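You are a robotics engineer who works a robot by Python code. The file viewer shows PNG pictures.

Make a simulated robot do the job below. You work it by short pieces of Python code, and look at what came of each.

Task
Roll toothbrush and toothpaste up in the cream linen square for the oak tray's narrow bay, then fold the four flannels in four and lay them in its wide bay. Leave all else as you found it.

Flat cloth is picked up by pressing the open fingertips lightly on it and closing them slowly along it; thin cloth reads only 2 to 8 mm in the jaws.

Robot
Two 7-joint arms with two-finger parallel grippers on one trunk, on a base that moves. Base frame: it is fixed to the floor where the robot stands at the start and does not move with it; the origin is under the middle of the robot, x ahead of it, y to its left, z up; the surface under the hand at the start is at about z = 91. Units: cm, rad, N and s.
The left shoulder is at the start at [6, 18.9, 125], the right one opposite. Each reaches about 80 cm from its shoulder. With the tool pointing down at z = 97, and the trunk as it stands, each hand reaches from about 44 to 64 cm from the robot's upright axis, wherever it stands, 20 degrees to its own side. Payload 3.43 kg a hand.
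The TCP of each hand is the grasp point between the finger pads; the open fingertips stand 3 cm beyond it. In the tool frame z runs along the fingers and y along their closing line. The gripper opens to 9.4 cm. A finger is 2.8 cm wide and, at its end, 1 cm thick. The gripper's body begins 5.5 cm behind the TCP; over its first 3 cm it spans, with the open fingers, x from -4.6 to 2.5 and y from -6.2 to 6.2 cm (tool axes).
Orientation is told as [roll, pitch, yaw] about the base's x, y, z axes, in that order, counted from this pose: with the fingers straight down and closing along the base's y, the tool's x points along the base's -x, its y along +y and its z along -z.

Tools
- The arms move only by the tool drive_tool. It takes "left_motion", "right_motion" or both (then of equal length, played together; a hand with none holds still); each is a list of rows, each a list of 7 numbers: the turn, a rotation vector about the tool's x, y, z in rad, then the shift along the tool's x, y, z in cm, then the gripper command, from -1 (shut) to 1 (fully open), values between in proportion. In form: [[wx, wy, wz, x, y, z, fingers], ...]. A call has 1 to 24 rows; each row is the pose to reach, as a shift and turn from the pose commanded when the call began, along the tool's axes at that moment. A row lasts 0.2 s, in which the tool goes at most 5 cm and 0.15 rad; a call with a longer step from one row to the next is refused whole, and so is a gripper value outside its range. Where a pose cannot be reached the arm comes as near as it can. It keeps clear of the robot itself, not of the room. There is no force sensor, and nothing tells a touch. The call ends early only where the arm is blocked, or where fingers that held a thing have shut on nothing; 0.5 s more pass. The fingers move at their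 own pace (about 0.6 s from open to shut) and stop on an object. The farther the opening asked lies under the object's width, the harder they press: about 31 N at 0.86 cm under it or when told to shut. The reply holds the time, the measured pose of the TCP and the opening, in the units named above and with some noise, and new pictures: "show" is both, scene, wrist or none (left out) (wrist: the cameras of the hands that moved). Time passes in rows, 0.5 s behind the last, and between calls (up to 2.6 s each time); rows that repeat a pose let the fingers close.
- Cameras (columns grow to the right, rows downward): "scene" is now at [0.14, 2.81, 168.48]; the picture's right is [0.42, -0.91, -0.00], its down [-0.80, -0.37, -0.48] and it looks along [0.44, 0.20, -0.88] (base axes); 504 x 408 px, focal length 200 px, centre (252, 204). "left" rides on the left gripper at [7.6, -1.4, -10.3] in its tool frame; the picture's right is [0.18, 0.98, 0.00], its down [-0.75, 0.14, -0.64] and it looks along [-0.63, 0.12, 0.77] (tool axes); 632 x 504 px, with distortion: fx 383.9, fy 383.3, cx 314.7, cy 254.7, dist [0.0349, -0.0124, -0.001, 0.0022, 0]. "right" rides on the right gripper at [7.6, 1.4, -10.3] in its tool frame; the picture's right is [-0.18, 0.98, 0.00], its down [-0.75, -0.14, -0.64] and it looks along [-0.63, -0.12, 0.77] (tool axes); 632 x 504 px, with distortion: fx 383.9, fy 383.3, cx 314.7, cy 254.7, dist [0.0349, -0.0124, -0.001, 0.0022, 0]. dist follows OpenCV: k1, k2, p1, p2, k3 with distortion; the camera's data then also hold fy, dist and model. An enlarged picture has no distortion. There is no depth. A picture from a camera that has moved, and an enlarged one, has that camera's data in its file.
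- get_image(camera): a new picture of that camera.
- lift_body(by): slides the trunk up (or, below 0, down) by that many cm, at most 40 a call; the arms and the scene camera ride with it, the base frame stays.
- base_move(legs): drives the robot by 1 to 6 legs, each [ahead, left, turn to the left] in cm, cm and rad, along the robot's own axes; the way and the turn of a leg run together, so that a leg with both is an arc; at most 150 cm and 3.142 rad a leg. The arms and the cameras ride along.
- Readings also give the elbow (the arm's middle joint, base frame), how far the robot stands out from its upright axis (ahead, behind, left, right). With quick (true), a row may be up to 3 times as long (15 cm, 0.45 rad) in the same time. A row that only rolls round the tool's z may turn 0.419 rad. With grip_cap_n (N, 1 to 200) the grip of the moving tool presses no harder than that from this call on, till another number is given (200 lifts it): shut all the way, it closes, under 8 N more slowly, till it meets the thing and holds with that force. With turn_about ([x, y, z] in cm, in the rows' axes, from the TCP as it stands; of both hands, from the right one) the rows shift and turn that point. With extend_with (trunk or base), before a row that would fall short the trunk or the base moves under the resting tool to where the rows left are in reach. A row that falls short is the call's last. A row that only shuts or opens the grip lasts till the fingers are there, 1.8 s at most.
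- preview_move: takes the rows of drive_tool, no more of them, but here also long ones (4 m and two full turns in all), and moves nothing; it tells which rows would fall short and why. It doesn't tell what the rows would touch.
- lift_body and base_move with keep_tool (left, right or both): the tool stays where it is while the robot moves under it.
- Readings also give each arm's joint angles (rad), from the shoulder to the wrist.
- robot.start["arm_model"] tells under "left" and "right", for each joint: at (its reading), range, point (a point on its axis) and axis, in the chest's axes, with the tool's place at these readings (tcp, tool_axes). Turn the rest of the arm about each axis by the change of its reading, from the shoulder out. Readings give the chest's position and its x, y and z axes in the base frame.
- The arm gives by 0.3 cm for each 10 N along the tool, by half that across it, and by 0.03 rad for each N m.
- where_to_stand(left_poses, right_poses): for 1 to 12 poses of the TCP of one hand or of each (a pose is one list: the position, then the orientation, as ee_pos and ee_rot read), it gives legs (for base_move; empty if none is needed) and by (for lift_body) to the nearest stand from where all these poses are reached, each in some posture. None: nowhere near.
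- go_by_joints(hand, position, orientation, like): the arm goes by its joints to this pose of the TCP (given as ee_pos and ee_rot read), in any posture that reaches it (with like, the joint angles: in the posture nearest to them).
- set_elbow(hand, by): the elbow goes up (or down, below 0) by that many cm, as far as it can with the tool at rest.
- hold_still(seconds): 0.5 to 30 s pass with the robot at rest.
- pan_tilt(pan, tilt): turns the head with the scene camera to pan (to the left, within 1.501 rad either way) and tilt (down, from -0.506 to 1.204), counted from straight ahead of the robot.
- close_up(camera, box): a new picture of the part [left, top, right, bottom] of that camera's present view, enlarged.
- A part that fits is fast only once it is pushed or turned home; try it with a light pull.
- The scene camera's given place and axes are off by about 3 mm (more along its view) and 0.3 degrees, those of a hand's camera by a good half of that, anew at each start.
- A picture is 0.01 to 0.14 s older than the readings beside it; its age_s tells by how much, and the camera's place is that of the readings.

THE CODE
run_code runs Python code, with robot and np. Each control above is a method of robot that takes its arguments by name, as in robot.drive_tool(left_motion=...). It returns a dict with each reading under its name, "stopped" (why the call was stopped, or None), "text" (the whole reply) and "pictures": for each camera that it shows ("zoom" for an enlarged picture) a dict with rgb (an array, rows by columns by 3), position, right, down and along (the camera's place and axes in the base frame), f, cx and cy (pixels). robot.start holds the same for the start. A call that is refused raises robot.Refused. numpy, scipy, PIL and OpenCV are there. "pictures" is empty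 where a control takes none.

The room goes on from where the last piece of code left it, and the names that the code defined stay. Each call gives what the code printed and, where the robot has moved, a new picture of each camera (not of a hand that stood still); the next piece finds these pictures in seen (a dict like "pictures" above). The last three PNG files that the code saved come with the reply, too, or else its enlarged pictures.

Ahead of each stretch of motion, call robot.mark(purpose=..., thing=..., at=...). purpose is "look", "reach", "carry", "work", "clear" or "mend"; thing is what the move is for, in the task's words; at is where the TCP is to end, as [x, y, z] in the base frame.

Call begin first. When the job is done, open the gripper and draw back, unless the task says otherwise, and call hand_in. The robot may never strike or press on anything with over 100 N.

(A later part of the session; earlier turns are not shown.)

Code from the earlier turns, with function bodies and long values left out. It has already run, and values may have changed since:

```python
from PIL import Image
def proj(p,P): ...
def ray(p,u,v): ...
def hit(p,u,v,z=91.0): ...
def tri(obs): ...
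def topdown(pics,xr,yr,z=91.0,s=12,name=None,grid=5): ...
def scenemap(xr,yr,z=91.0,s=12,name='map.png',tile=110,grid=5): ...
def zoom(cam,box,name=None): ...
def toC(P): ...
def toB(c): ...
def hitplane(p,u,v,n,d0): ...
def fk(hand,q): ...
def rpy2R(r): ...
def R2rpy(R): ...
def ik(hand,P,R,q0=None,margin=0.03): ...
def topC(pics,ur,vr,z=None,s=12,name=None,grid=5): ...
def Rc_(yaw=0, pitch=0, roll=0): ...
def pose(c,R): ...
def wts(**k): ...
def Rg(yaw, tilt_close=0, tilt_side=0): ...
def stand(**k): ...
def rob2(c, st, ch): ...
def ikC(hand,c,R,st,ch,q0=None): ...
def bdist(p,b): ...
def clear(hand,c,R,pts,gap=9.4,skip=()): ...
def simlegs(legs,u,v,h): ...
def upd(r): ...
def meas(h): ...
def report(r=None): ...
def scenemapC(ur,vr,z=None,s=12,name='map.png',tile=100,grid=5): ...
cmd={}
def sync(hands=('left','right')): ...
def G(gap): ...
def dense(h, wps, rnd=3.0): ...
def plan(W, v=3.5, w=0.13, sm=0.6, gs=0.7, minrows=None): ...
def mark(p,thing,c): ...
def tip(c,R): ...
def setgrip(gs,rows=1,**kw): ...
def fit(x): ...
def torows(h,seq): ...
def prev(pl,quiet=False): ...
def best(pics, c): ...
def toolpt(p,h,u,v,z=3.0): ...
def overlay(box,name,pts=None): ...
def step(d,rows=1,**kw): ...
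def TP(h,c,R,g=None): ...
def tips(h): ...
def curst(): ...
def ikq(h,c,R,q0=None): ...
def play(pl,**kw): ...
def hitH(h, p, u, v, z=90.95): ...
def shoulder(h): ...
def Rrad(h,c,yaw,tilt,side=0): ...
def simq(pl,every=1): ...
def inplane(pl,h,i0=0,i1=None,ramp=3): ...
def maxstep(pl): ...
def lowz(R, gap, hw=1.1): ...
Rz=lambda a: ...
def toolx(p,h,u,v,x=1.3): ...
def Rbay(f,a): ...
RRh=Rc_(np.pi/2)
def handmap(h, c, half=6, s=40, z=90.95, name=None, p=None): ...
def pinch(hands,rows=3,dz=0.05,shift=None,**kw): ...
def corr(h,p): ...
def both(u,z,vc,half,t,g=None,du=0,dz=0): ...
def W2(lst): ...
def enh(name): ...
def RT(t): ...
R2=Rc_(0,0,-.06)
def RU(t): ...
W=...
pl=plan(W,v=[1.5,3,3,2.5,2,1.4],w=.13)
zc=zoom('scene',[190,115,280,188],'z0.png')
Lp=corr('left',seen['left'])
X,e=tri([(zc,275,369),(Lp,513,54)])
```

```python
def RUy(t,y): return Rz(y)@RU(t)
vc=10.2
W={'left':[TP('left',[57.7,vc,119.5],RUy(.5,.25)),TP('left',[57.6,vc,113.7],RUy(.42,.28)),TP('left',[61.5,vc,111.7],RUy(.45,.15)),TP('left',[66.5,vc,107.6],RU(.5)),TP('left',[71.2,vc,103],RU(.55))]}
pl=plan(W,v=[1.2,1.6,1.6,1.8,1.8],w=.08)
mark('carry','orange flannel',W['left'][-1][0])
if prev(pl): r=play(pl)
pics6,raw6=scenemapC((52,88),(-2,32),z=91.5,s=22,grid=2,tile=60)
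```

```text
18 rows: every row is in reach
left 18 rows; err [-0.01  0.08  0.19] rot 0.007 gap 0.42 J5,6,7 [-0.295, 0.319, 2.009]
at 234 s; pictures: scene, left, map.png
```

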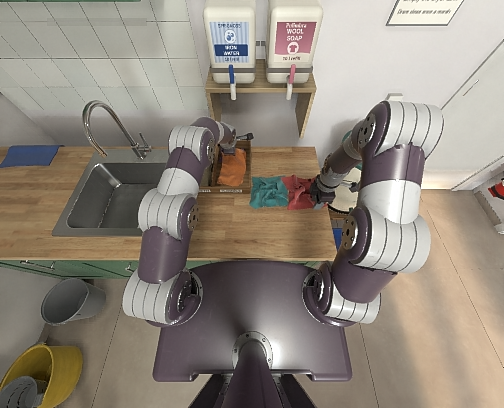

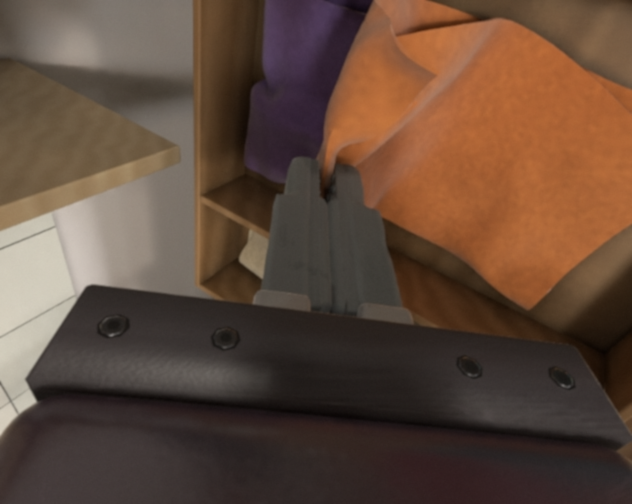

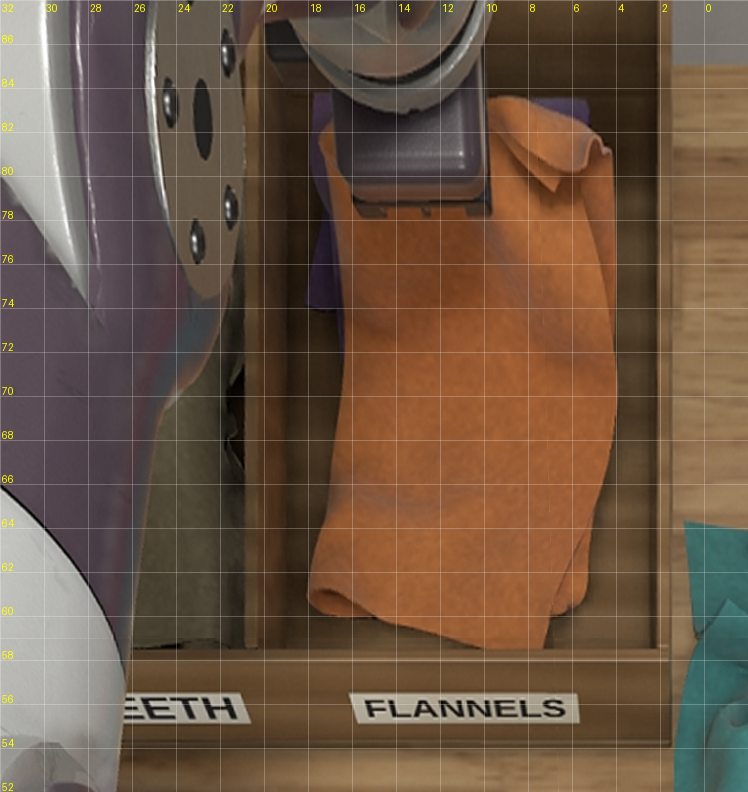

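```python
W={'left':[TP('left',[70.5,10.3,101.8],RU(.55)),TP('left',[66.5,10.6,100.3],RU(.5)),TP('left',[62,10.9,97],RU(.42)),TP('left',[61.2,11,93.4],RU(.38))]}
pl=plan(W,v=[1.3,1.5,1.5,1.0],w=.1)
mark('work','orange flannel',W['left'][-1][0])
if prev(pl,True): r=play(pl)
pics6,raw6=scenemapC((52,88),(-2,32),z=91.5,s=22,grid=2,tile=60)
```

```text
left 13 rows; err [0.05 0.14 0.07] rot 0.004 gap 0.45 J5,6,7 [-0.414, 0.162, 2.154]
at 237 s; pictures: scene, left, map.png
```

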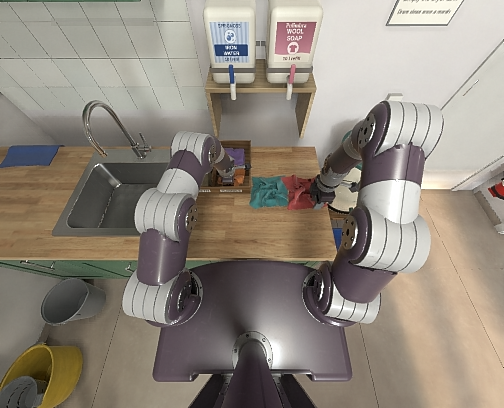

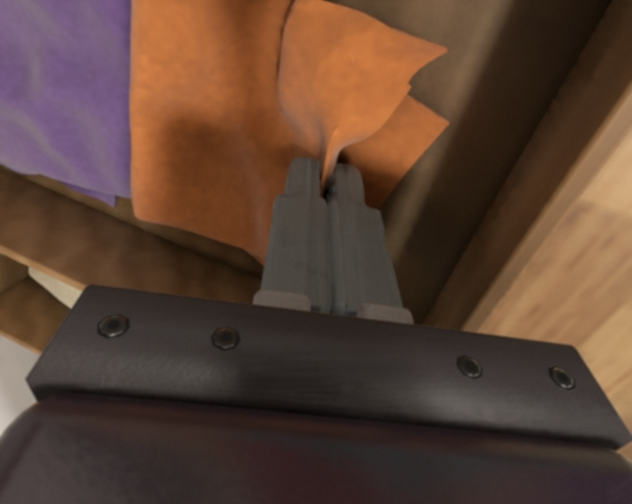

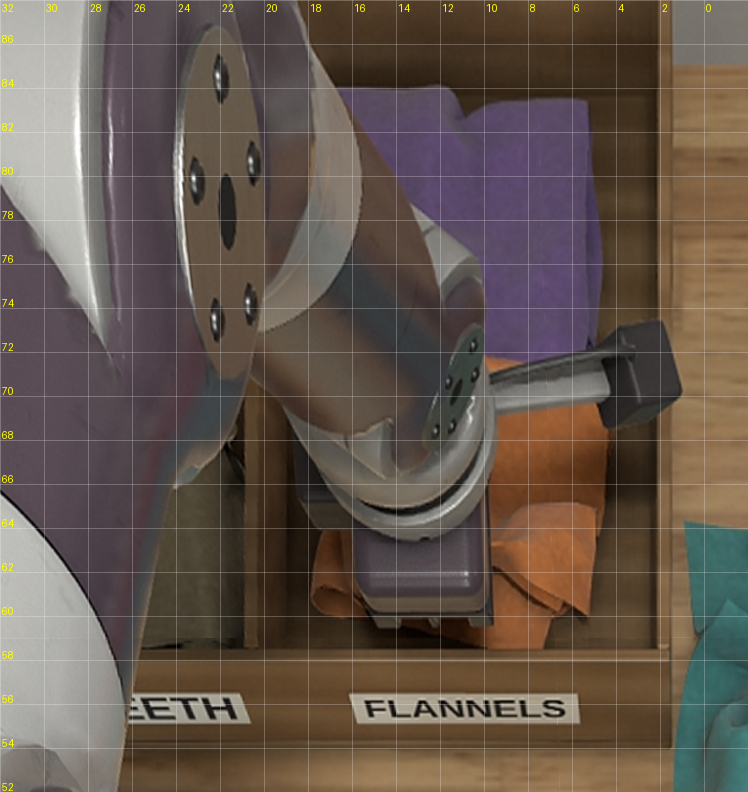

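```python
r=play(plan({'left':[TP('left',[60.2,11,93.1],RU(.36))]},v=.6,sm=.3))
mark('clear','orange flannel',[46,-5,106])
r=setgrip({'left':G(1.7)})
W={'left':[TP('left',[58.9,11,93.5],RU(.2)),TP('left',[58.5,11,99.5],RU(.2),G(2.7)),TP('left',[52,4,103],Rc_(.6,.06)),TP('left',[47,-5,102],Rc_(-.5))]}
pl=plan(W,v=[.8,2.4,4,4],w=.14)
if prev(pl,True): r=play(pl)
pics6,raw6=scenemapC((52,88),(-2,32),z=92.3,s=22,grid=2,tile=60)
pics7,raw7=scenemapC((38,70),(-38,6),s=22,grid=2,tile=60,name='map2.png')
```

```text
left 3 rows; err [0.01 0.14 0.07] rot 0.008 gap 0.42 J5,6,7 [-0.414, 0.159, 2.159]
left 1 rows; err [0.04 0.1  0.08] rot 0.007 gap 1.73 J5,6,7 [-0.408, 0.161, 2.154]
left 20 rows; err [ 0.07 -0.02  0.12] rot 0.005 gap 2.59 J5,6,7 [0.002, 0.7, 0.059]
at 243 s; pictures: scene, left, map.png, map2.png
```

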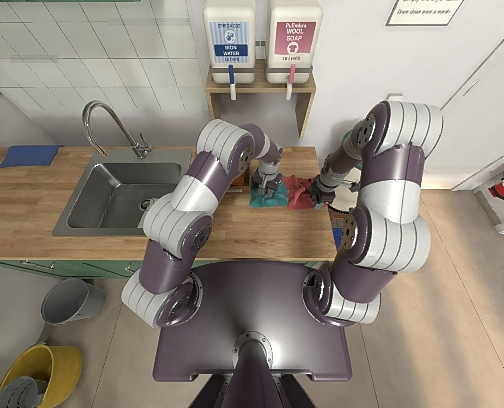

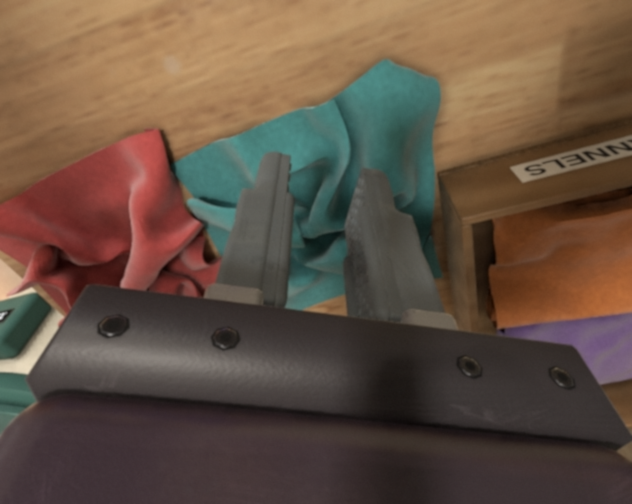

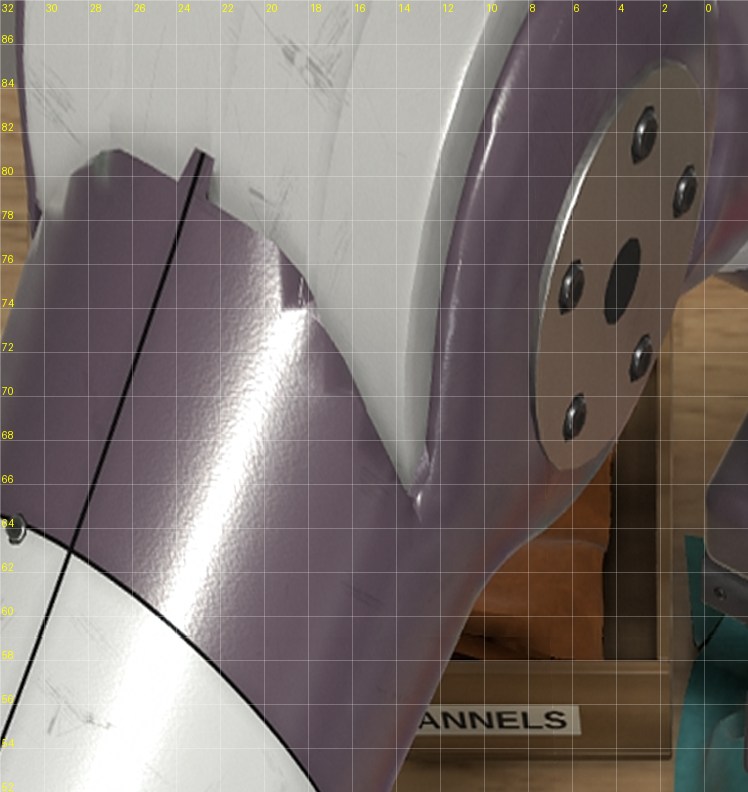

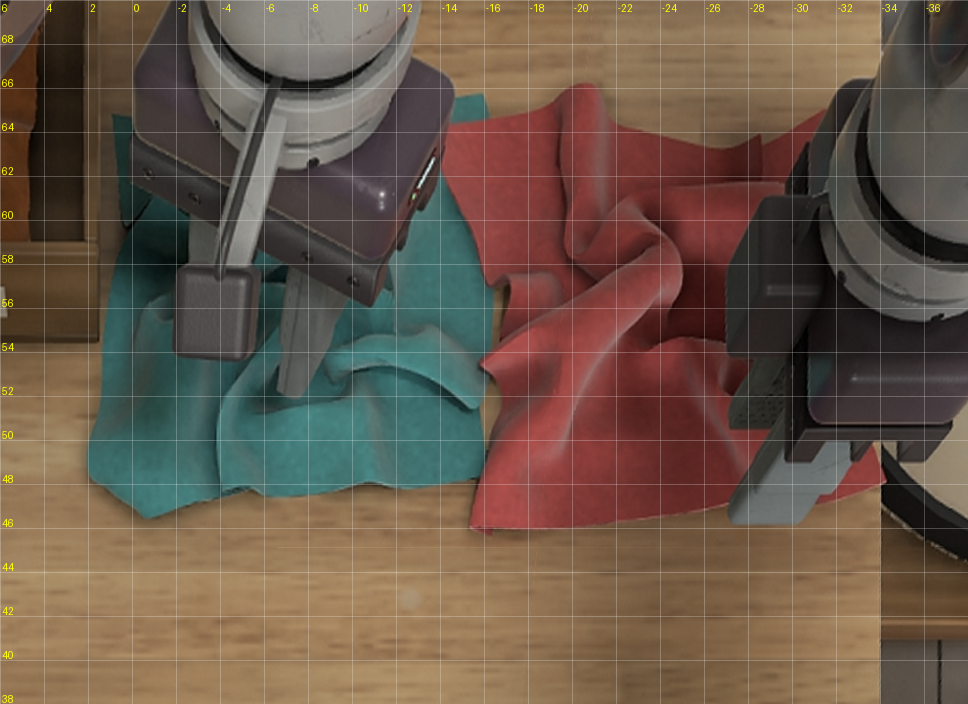

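```python
sync()
Rl=Rc_(-np.pi/2,.055);Rr=Rc_(np.pi/2,.055)
W={'left':[TP('left',[46.5,-14,99],Rc_(-1.25,.03),G(2.8)),TP('left',[46.7,-17.4,94.5],Rl)],
   'right':[TP('right',[46.5,-30.5,99],Rr,G(2.8)),TP('right',[48.2,-32.3,94.5],Rr)]}
pl=plan(W,v=[3.5,2],w=.13)
mark('reach','red flannel',TP('right',[48.5,-32.3,90.8],Rr)[0])
if prev(pl,True): r=play(pl)
handmap('left',(47,-17.5),name='a.png');handmap('right',(48,-32),name='b.png');
pics6,raw6=scenemapC((52,88),(-2,32),z=92.3,s=22,grid=2,tile=60)
```

```text
left 10 rows; err [ 0.03 -0.03 -0.03] rot 0.002 gap 2.88 J5,6,7 [-0.054, 0.771, -0.761]
right 10 rows; err [0.01 0.08 0.02] rot 0.007 gap 2.88 J5,6,7 [0.038, 0.354, -1.946]
at 246 s; pictures: scene, right, left, a.png, b.png, map.png
```

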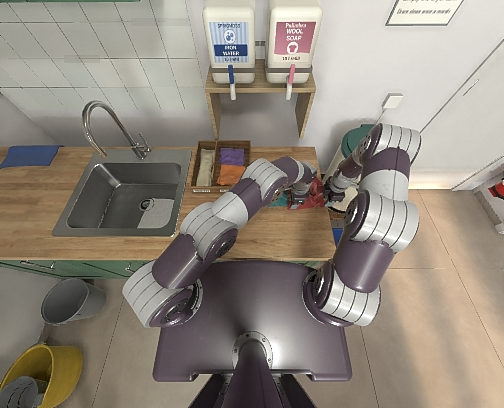

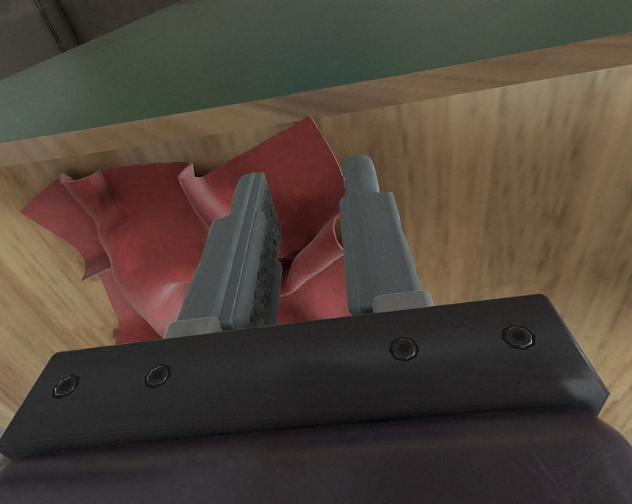

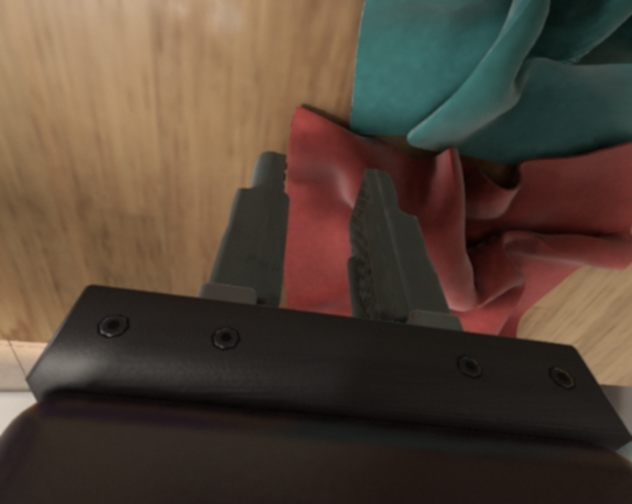

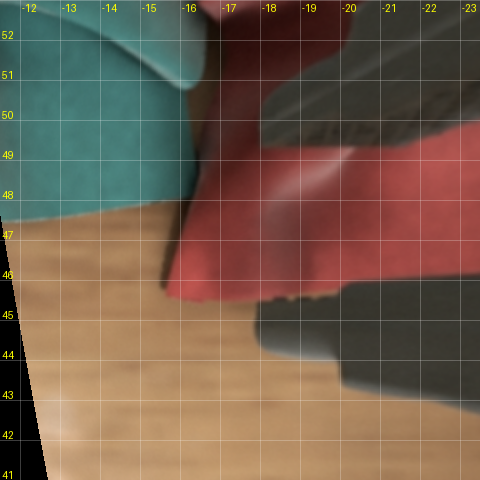

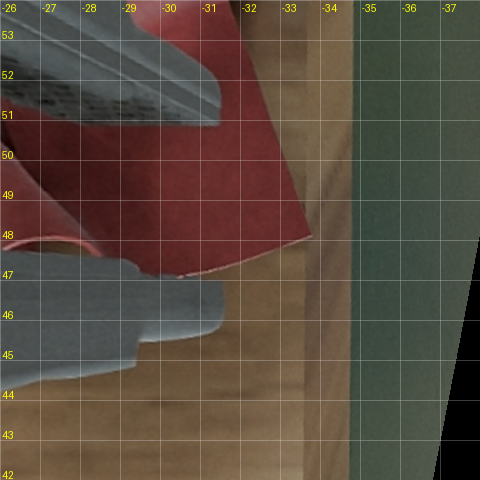

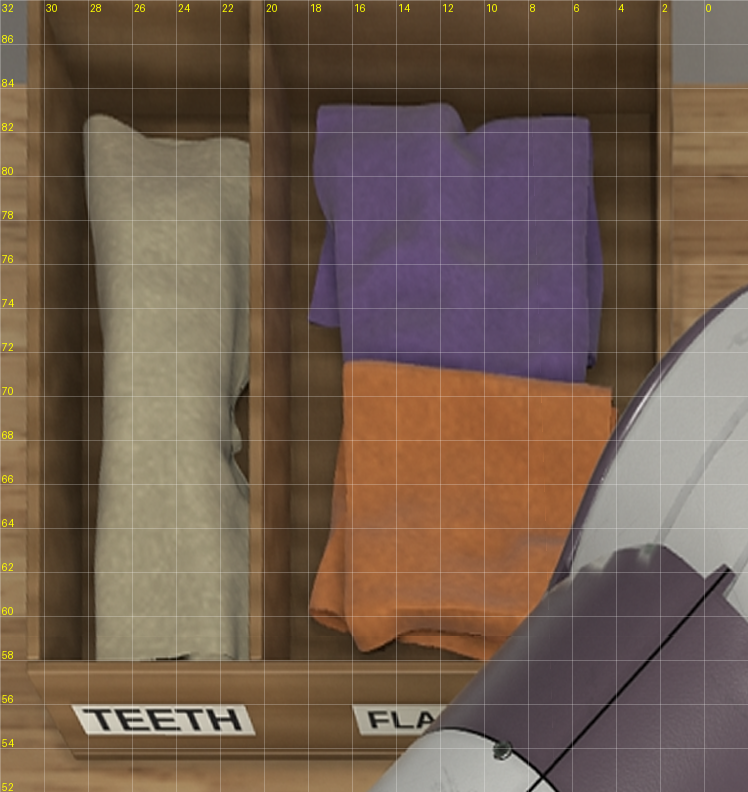

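```python
sync()
Rr=Rz(.28)@Rc_(np.pi/2,.055)
pl=plan({'left':[TP('left',[46.6,-17.7,92.2],Rl),TP('left',[46.6,-17.7,90.8],Rl)],'right':[TP('right',[48.65,-31.9,92.2],Rr),TP('right',[48.65,-31.9,90.7],Rr)]},v=[1.4,.6],w=.14)
r=play(pl)
```

```text
left 6 rows; err [ 0.06 -0.03  0.22] rot 0.008 gap 2.88 J5,6,7 [-0.066, 0.754, -0.744]
right 6 rows; err [0.01 0.08 0.13] rot 0.004 gap 2.78 J5,6,7 [0.105, 0.337, -2.293]
at 248 s; pictures: scene, right, left
```

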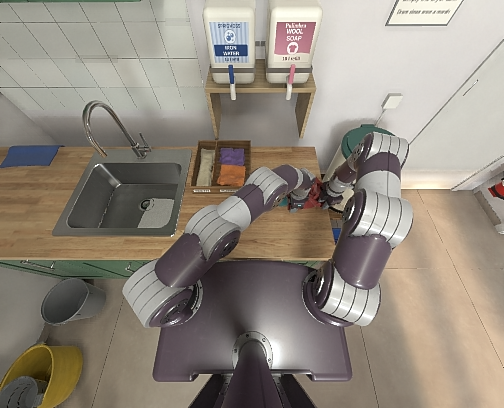

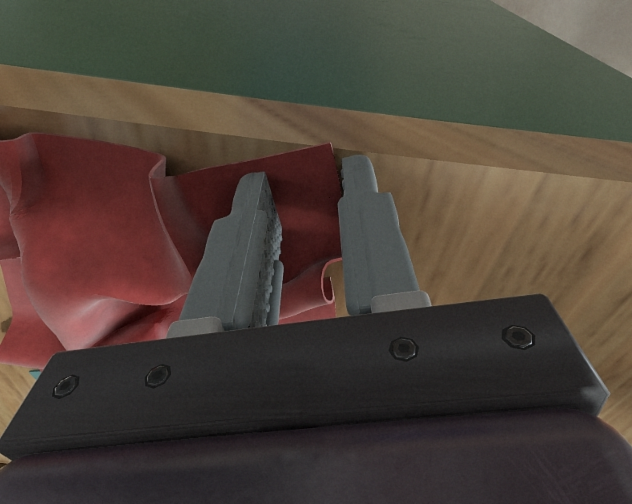

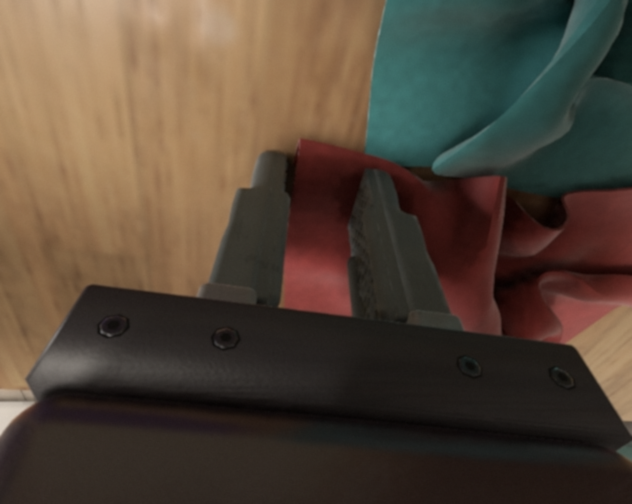

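```python
mark('work','red flannel',toC(cmd['right'][0]))
r=pinch(['left','right'],dz=0,shift={'left':[.6,0,-.03],'right':[.6,.17,-.12]},grip_cap_n=40)
zl=zoom('left',[200,70,440,262],'a.png');zr=zoom('right',[190,70,430,262],'b.png')
```

```text
left 4 rows; err [-0.05 -0.04  0.32] rot 0.01 gap 0.26 J5,6,7 [-0.063, 0.771, -0.763]
right 4 rows; err [0.01 0.12 0.2 ] rot 0.005 gap 0.32 J5,6,7 [0.098, 0.354, -2.276]
at 250 s; pictures: scene, right, left, a.png, b.png
```

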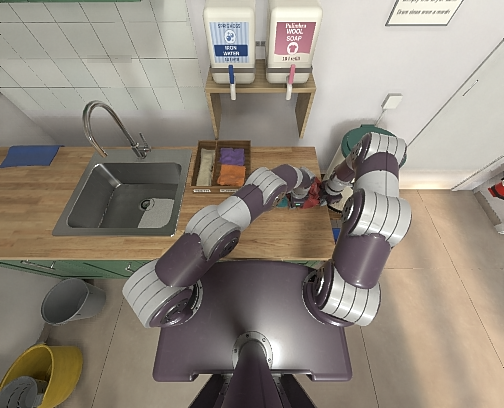

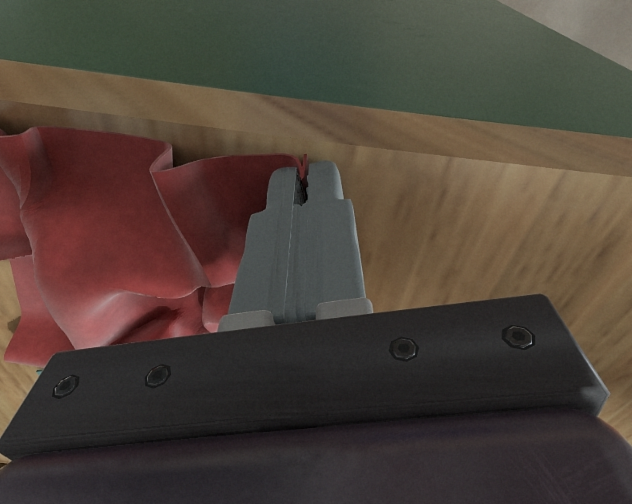

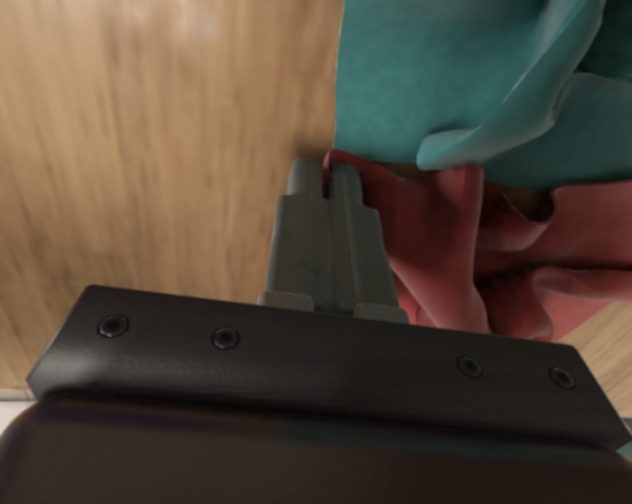

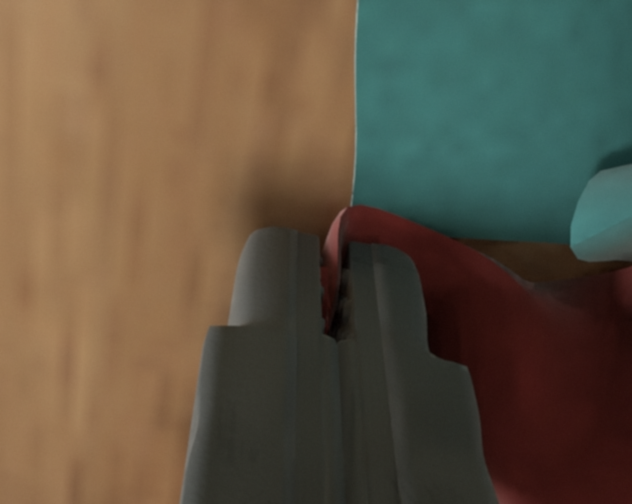

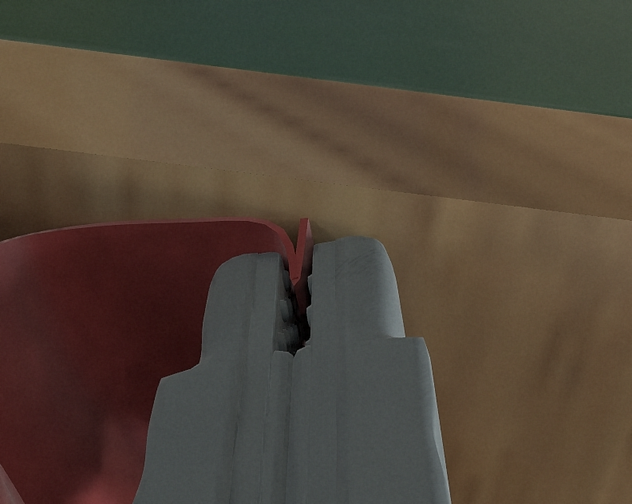

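```python
mark('work','red flannel',[38,0,119.5])
e=both(37.5,117,9,9.9,.1)
W={'left':[TP('left',[46.8,-17.2,94],Rrad('left',[46.8,-17.2],-np.pi/2,.06)),TP('left',[43.5,-14,105],Rrad('left',[43.5,-14],-np.pi/2,.12)),TP('left',[39,-7,115.5],Rrad('left',[39,-7],-np.pi/2,.16)),e['left']],
   'right':[TP('right',[48,-31.7,94],Rz(.15)@RRh),TP('right',[44,-31,105],RRh),TP('right',[39,-26,115.5],Rrad('right',[39,-26],np.pi/2,.05)),e['right']]}
pl=plan(W,v=[1.5,2.8,2.8,2.8],w=.1);inplane(pl,'right',3);inplane(pl,'left',4)
if prev(pl): r=play(pl)
zc=zoom('scene',[175,155,315,268],'z0.png')
```

```text
22 rows: every row is in reach
left 22 rows; err [-0.03  0.25 -0.01] rot 0.005 gap 0.26 J5,6,7 [-0.005, 0.62, -1.545]
right 22 rows; err [-0.17  0.18  0.22] rot 0.003 gap 0.32 J5,6,7 [0.002, 0.689, -1.042]
at 255 s; pictures: scene, right, left, z0.png
```

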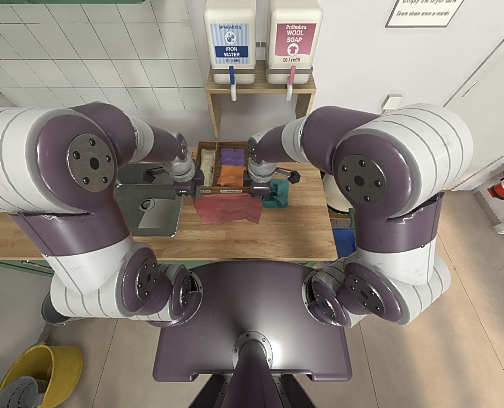

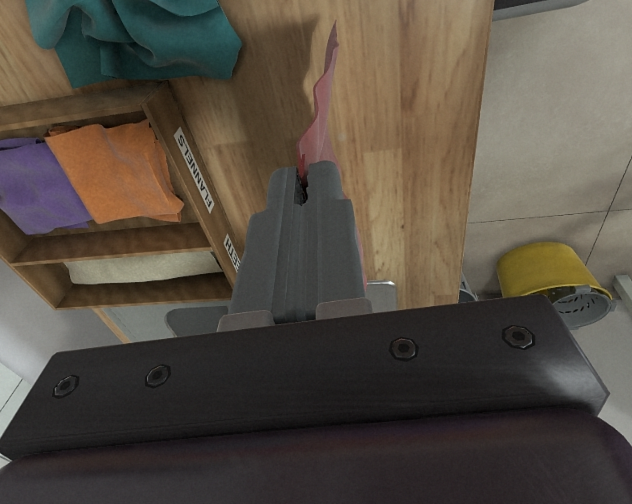

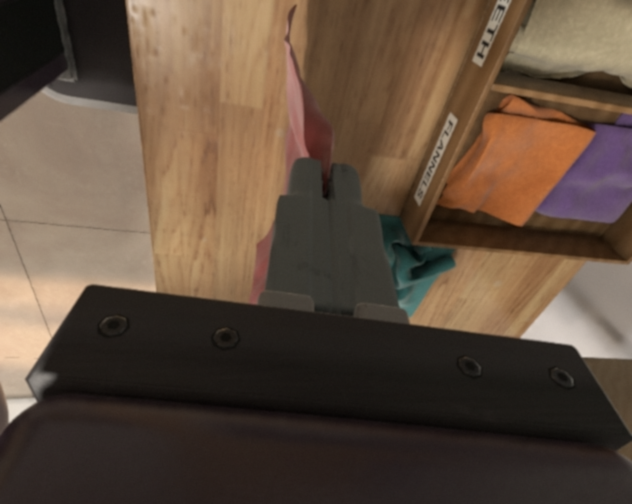

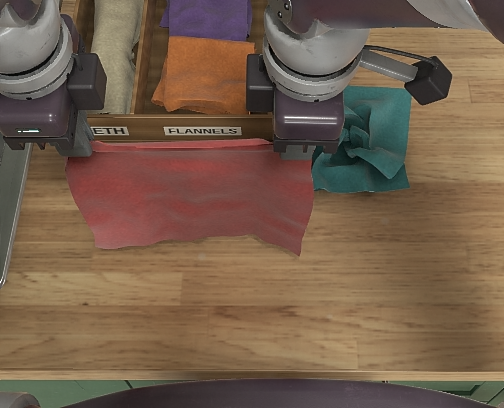

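```python
hf=9.9
W=W2([both(36.5,116,14.5,hf,.1),both(37.5,114,15,hf,.1),both(41.5,111.5,15,hf,.08),both(46.3,107.5,15,hf,.05),both(51.3,102.4,15,hf,0.02)])
pl=plan(W,v=[2,1.3,1.8,2,2],w=.1)
mark('work','red flannel',W['right'][-1][0])
if prev(pl,True): r=play(pl)
pics5,raw5=scenemapC((30,62),(-3,33),s=22,grid=2,tile=70)
```

```text
left 16 rows; err [0.07 0.06 0.03] rot 0.003 gap 0.26 J5,6,7 [-0.003, 0.592, -1.686]
right 16 rows; err [-0.12  0.06  0.05] rot 0.007 gap 0.32 J5,6,7 [0.007, 0.735, -1.086]
at 259 s; pictures: scene, right, left, map.png
```

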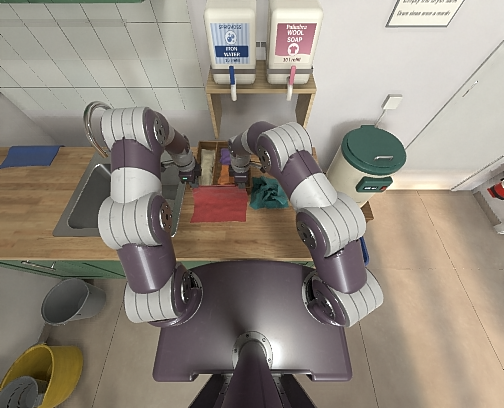

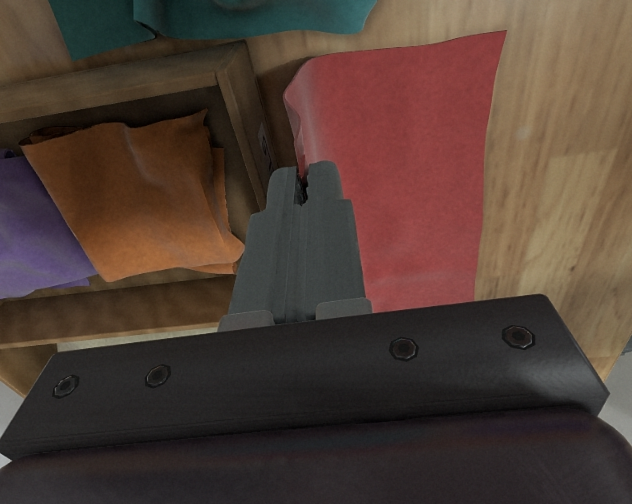

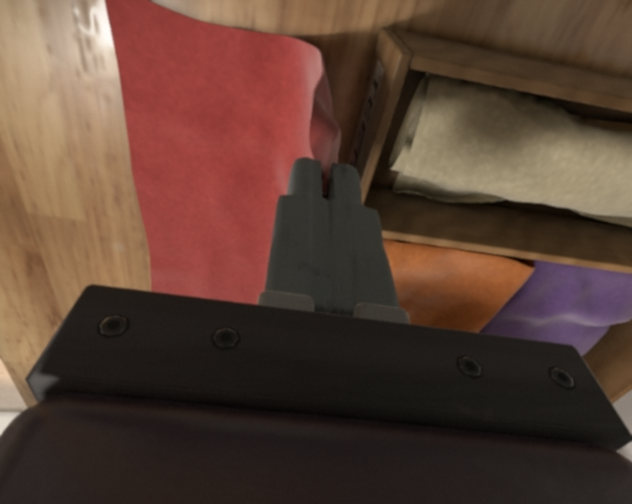

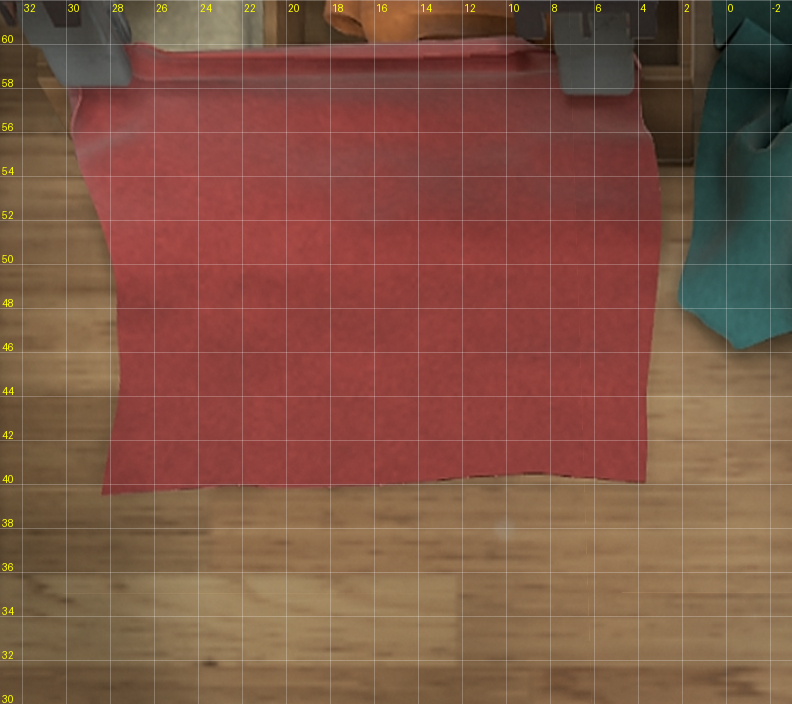

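```python
W=W2([both(48.5,100.6,15.05,hf,.12,du=-.1),both(44.5,96.8,15.1,hf,.35,du=-.2),both(42,93,15.15,hf,.55,du=-.25),both(41.4,92.2,15.15,hf,.55,du=-.25)])
pl=plan(W,v=[1.7,1.7,1.3,.7],w=.08)
inplane(pl,'left');inplane(pl,'right')
mark('work','red flannel',W['right'][-1][0])
if prev(pl,True): r=play(pl)
pics5,raw5=scenemapC((30,62),(-3,33),s=22,grid=2,tile=70)
```

```text
left 13 rows; err [ 0.07  0.07 -0.04] rot 0.007 gap 0.26 J5,6,7 [0.009, -0.791, -1.735]
right 13 rows; err [-0.12  0.12  0.11] rot 0.004 gap 0.32 J5,6,7 [0.005, -0.56, -0.965]
at 262 s; pictures: scene, right, left, map.png
```

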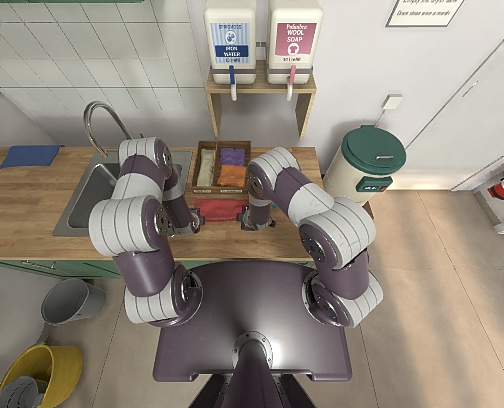

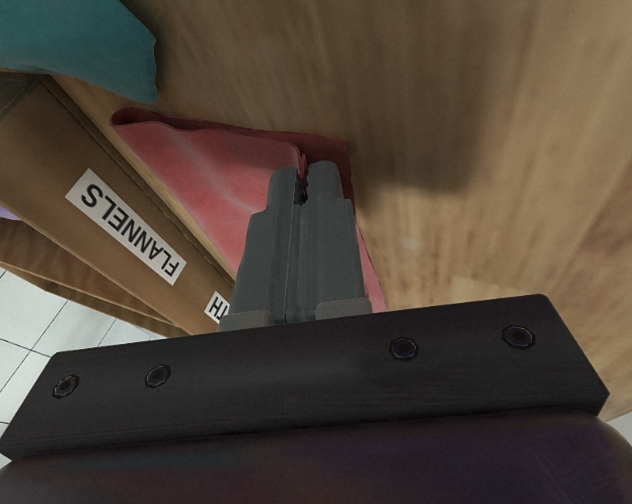

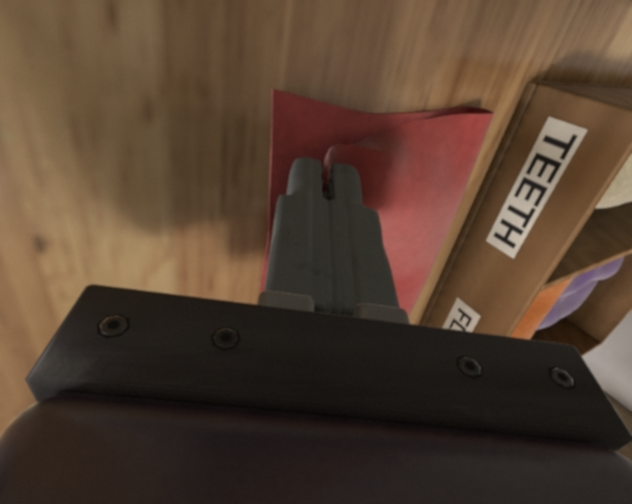

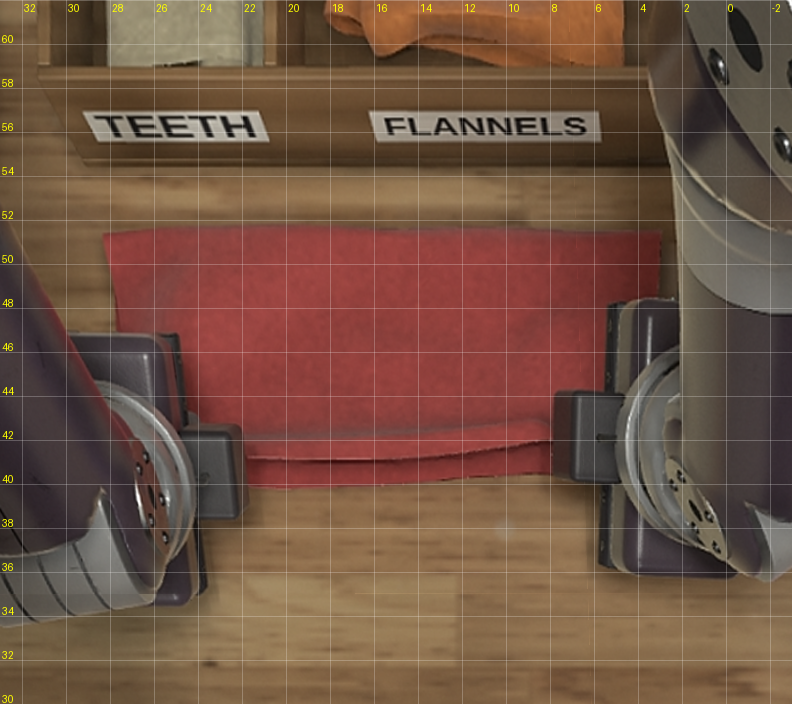

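```python
mark('clear','red flannel',[42,-14,106])
r=setgrip({'left':G(1.6),'right':G(1.6)})
a=both(38.8,92.5,15.15,hf,.55,du=-.25);b=both(38.3,96.5,15.15,11.5,.38,g=G(2.5))
W={'left':[a['left'],b['left'],TP('left',[42,30,99.5],Rrad('left',[42,30],-1.0,.08),G(2.8)),TP('left',[45.5,30.5,97.5],Rrad('left',[45.5,30.5],-.25,0),G(2.8))],
   'right':[a['right'],b['right'],TP('right',[40,-7,101],Rrad('right',[40,-7],np.pi/2,.1)),TP('right',[43,-19,102],RRh,G(2.8))]}
pl=plan(W,v=[1.2,2.8,3.8,3.8],w=.13);inplane(pl,'left');inplane(pl,'right')
if prev(pl,True): r=play(pl)
pics5,raw5=scenemapC((30,62),(-3,33),s=22,grid=2,tile=70)
handmap('left',(44,25),half=7,name='b.png');
```

```text
left 1 rows; err [ 0.06  0.2  -0.05] rot 0.008 gap 1.57 J5,6,7 [-0.012, -0.785, -1.726]
right 1 rows; err [-0.13  0.07  0.13] rot 0.008 gap 1.6 J5,6,7 [-0.012, -0.567, -0.951]
left 16 rows; err [ 0.07  0.08 -0.02] rot 0.005 gap 2.88 J5,6,7 [0.003, 0.403, -0.531]
right 16 rows; err [-0.04 -0.09  0.03] rot 0.006 gap 2.82 J5,6,7 [0.01, 0.346, -1.613]
at 267 s; pictures: scene, right, left, map.png, b.png
```

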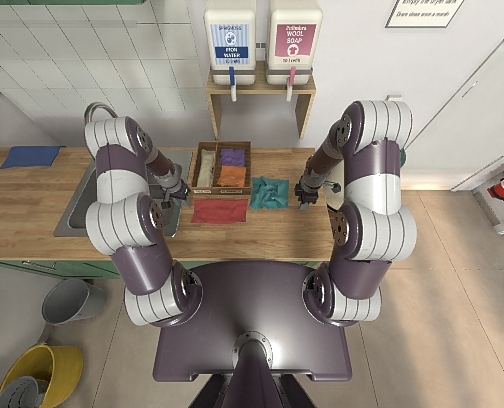

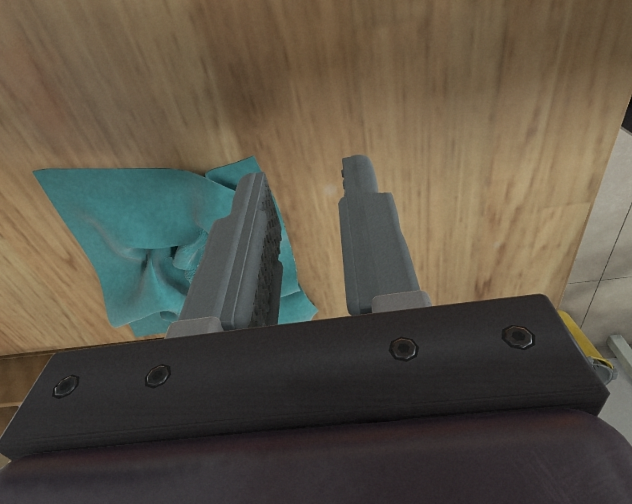

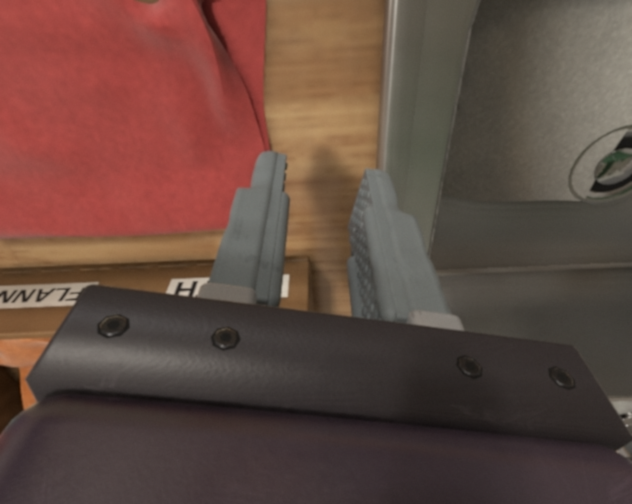

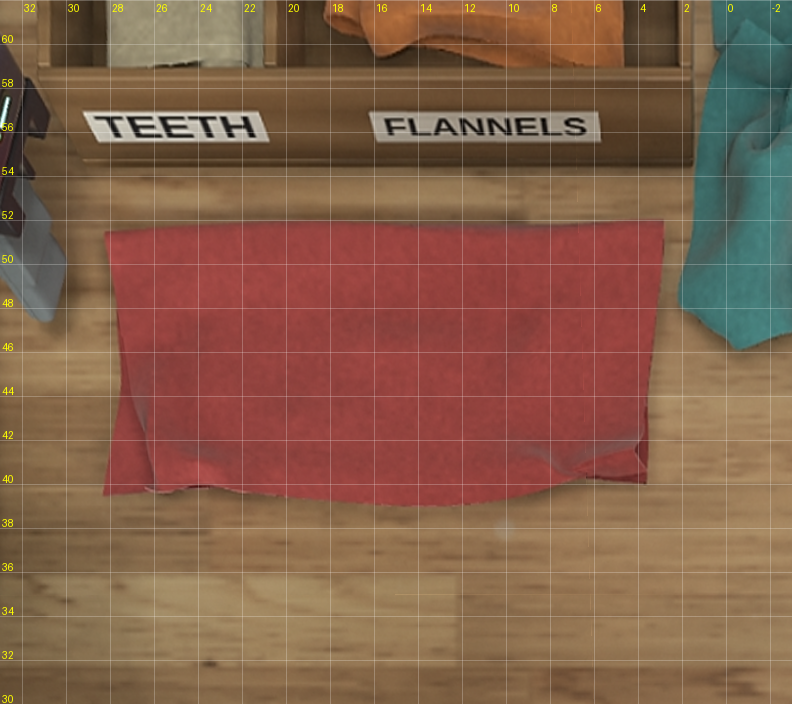

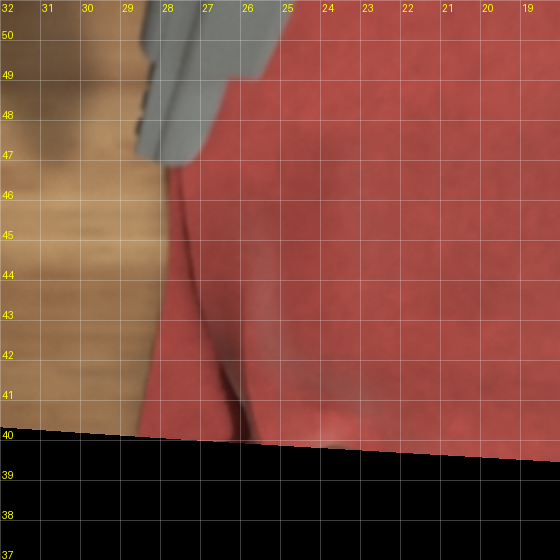

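```python
sync(['left'])
R2=Rc_(0,0,-.06)
mark('reach','red flannel',TP('left',[45.7,26.7,90.8],R2)[0])
r=play(plan({'left':[TP('left',[45.7,27.2,94.5],R2,G(2.9)),TP('left',[45.7,26.75,92],R2),TP('left',[45.7,26.75,90.76],R2)]},v=[2.5,1.5,.6],w=.12))
Image.fromarray(robot.get_image(camera='left')['pictures']['left']['rgb']).save('b.png')
mark('work','red flannel',TP('left',[45.7,25.5,90.8],R2)[0])
r=pinch(['left'],rows=4,dz=0,shift={'left':[0,-1.25,0]},grip_cap_n=40)
zl=zoom('left',[200,30,460,238],'a.png');enh('a.png')
```

```text
left 8 rows; err [-0.02 -0.04  0.23] rot 0.007 gap 2.88 J5,6,7 [0.183, 0.316, -0.394]
left 5 rows; err [ 0.1  -0.01  0.28] rot 0.005 gap 0.54 J5,6,7 [0.19, 0.314, -0.368]
at 270 s; pictures: scene, left, b.png, a.png
```

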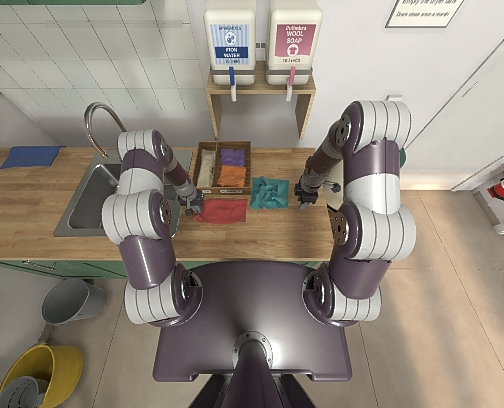

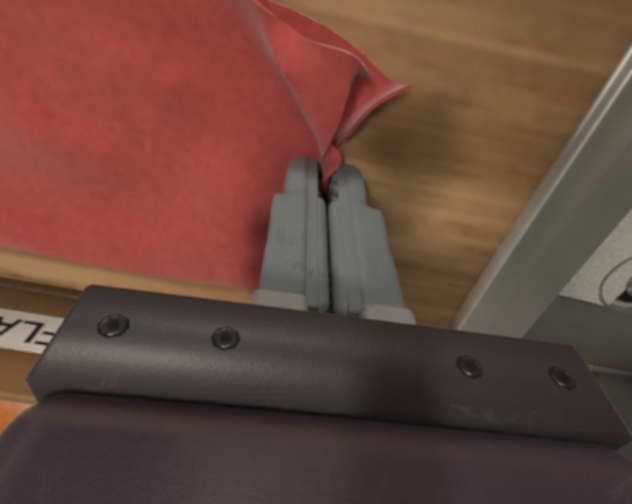

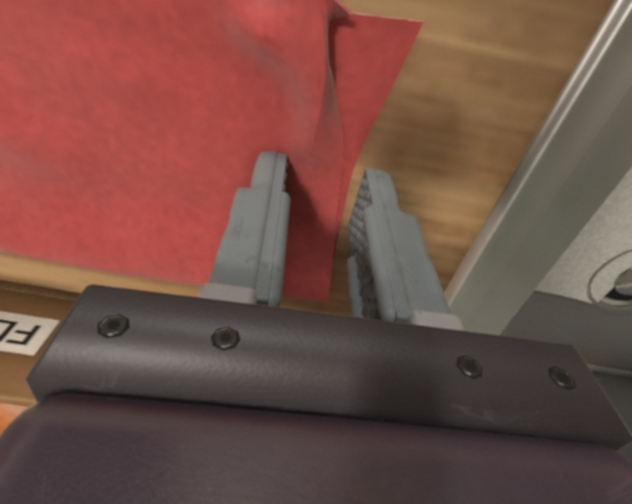

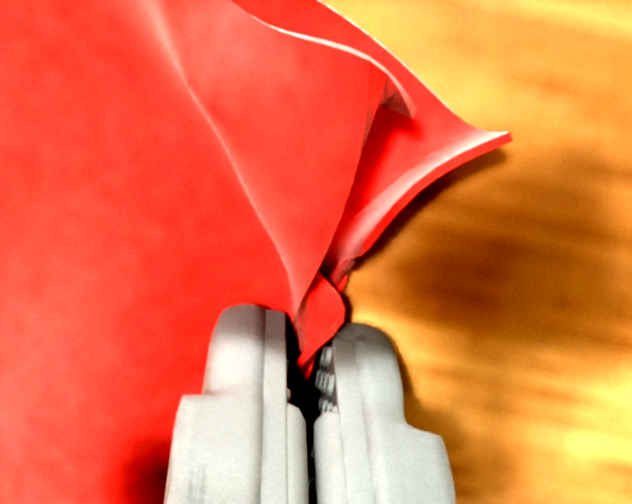

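```python
mark('carry','red flannel',[57,10.5,121])
W={'left':[TP('left',[45.7,24.9,94],Rc_(0)),TP('left',[45.5,20.5,105],Rc_(0)),TP('left',[45.5,15,114.5],Rrad('left',[45.5,15],.25,.07)),TP('left',[49,12,120.5],Rrad('left',[49,12],1.1,.32)),TP('left',[55,10.7,121.7],RU(.5)),TP('left',[60,10.7,120.5],RU(.56))]}
pl=plan(W,v=[1.5,3,3,2.5,2,1.4],w=.135)
if prev(pl): r=play(pl)
zc=zoom('scene',[190,115,280,188],'z0.png')
```

```text
25 rows: every row is in reach
left 25 rows; err [ 0.01  0.04 -0.03] rot 0.006 gap 0.26 J5,6,7 [-0.297, 0.394, 2.028]
at 277 s; pictures: scene, left, z0.png
```

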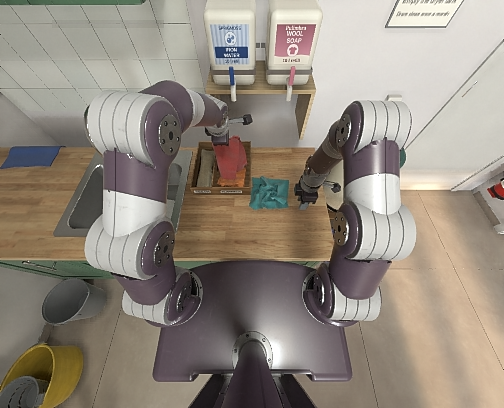

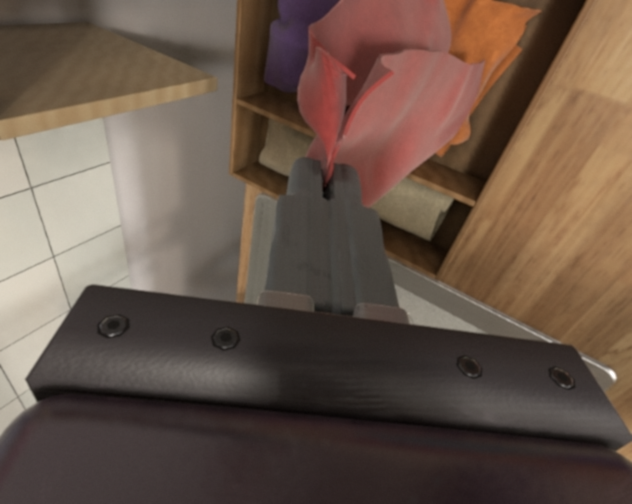

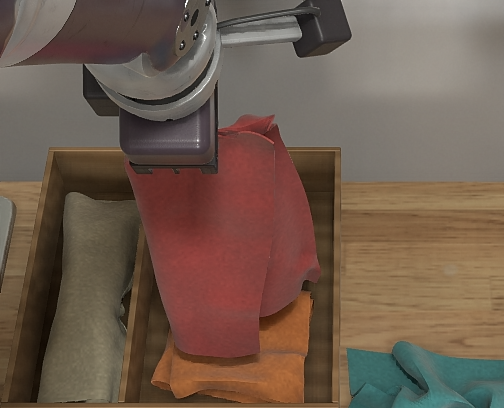

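```python
Lp=corr('left',seen['left'])
X,e=tri([(zc,258,355),(Lp,485,63)]);print(toC(X),e)
for z in (97,98.5,100): print(z,toC(hit(zc,178,350,z)),toC(hit(zc,258,355,z)),toC(hit(zc,318,285,z)),toC(hit(zc,285,305,z)))
print(tips('left'))
```

```text
[59.45  8.4  97.18] [array([-1.6, -0.3]), array([ 1. , -1.8])]
97 [60.06 15.01 97.  ] [59.55  8.29 97.  ] [67.11  3.38 97.  ] [64.89  6.19 97.  ]
98.5 [58.92 14.73 98.5 ] [58.42  8.14 98.5 ] [65.83  3.33 98.5 ] [63.65  6.08 98.5 ]
100 [ 57.78  14.44 100.  ] [ 57.29   7.99 100.  ] [ 64.55   3.28 100.  ] [ 62.41   5.97 100.  ]
[ 60.    10.74 120.46]
at 277 s; pictures: none, as the robot has not moved
```

```python
W={'left':[TP('left',[60.6,11.3,117.2],RU(.56)),TP('left',[63,11.3,115],RU(.58)),TP('left',[69,11.2,113],RU(.68)),TP('left',[76,11,111],RU(.8)),TP('left',[80.8,10.8,107.3],RU(.88))]}
pl=plan(W,v=[1.4,1.4,1.6,1.6,1.5],w=.08)
mark('carry','red flannel',W['left'][-1][0])
if prev(pl): r=play(pl)
pics6,raw6=scenemapC((52,88),(-2,32),z=92.5,s=22,grid=2,tile=60)
```

```text
19 rows: every row is in reach
left 19 rows; err [ 0.06 -0.08 -0.08] rot 0.007 gap 0.26 J5,6,7 [-0.623, 0.215, 2.288]
at 281 s; pictures: scene, left, map.png
```

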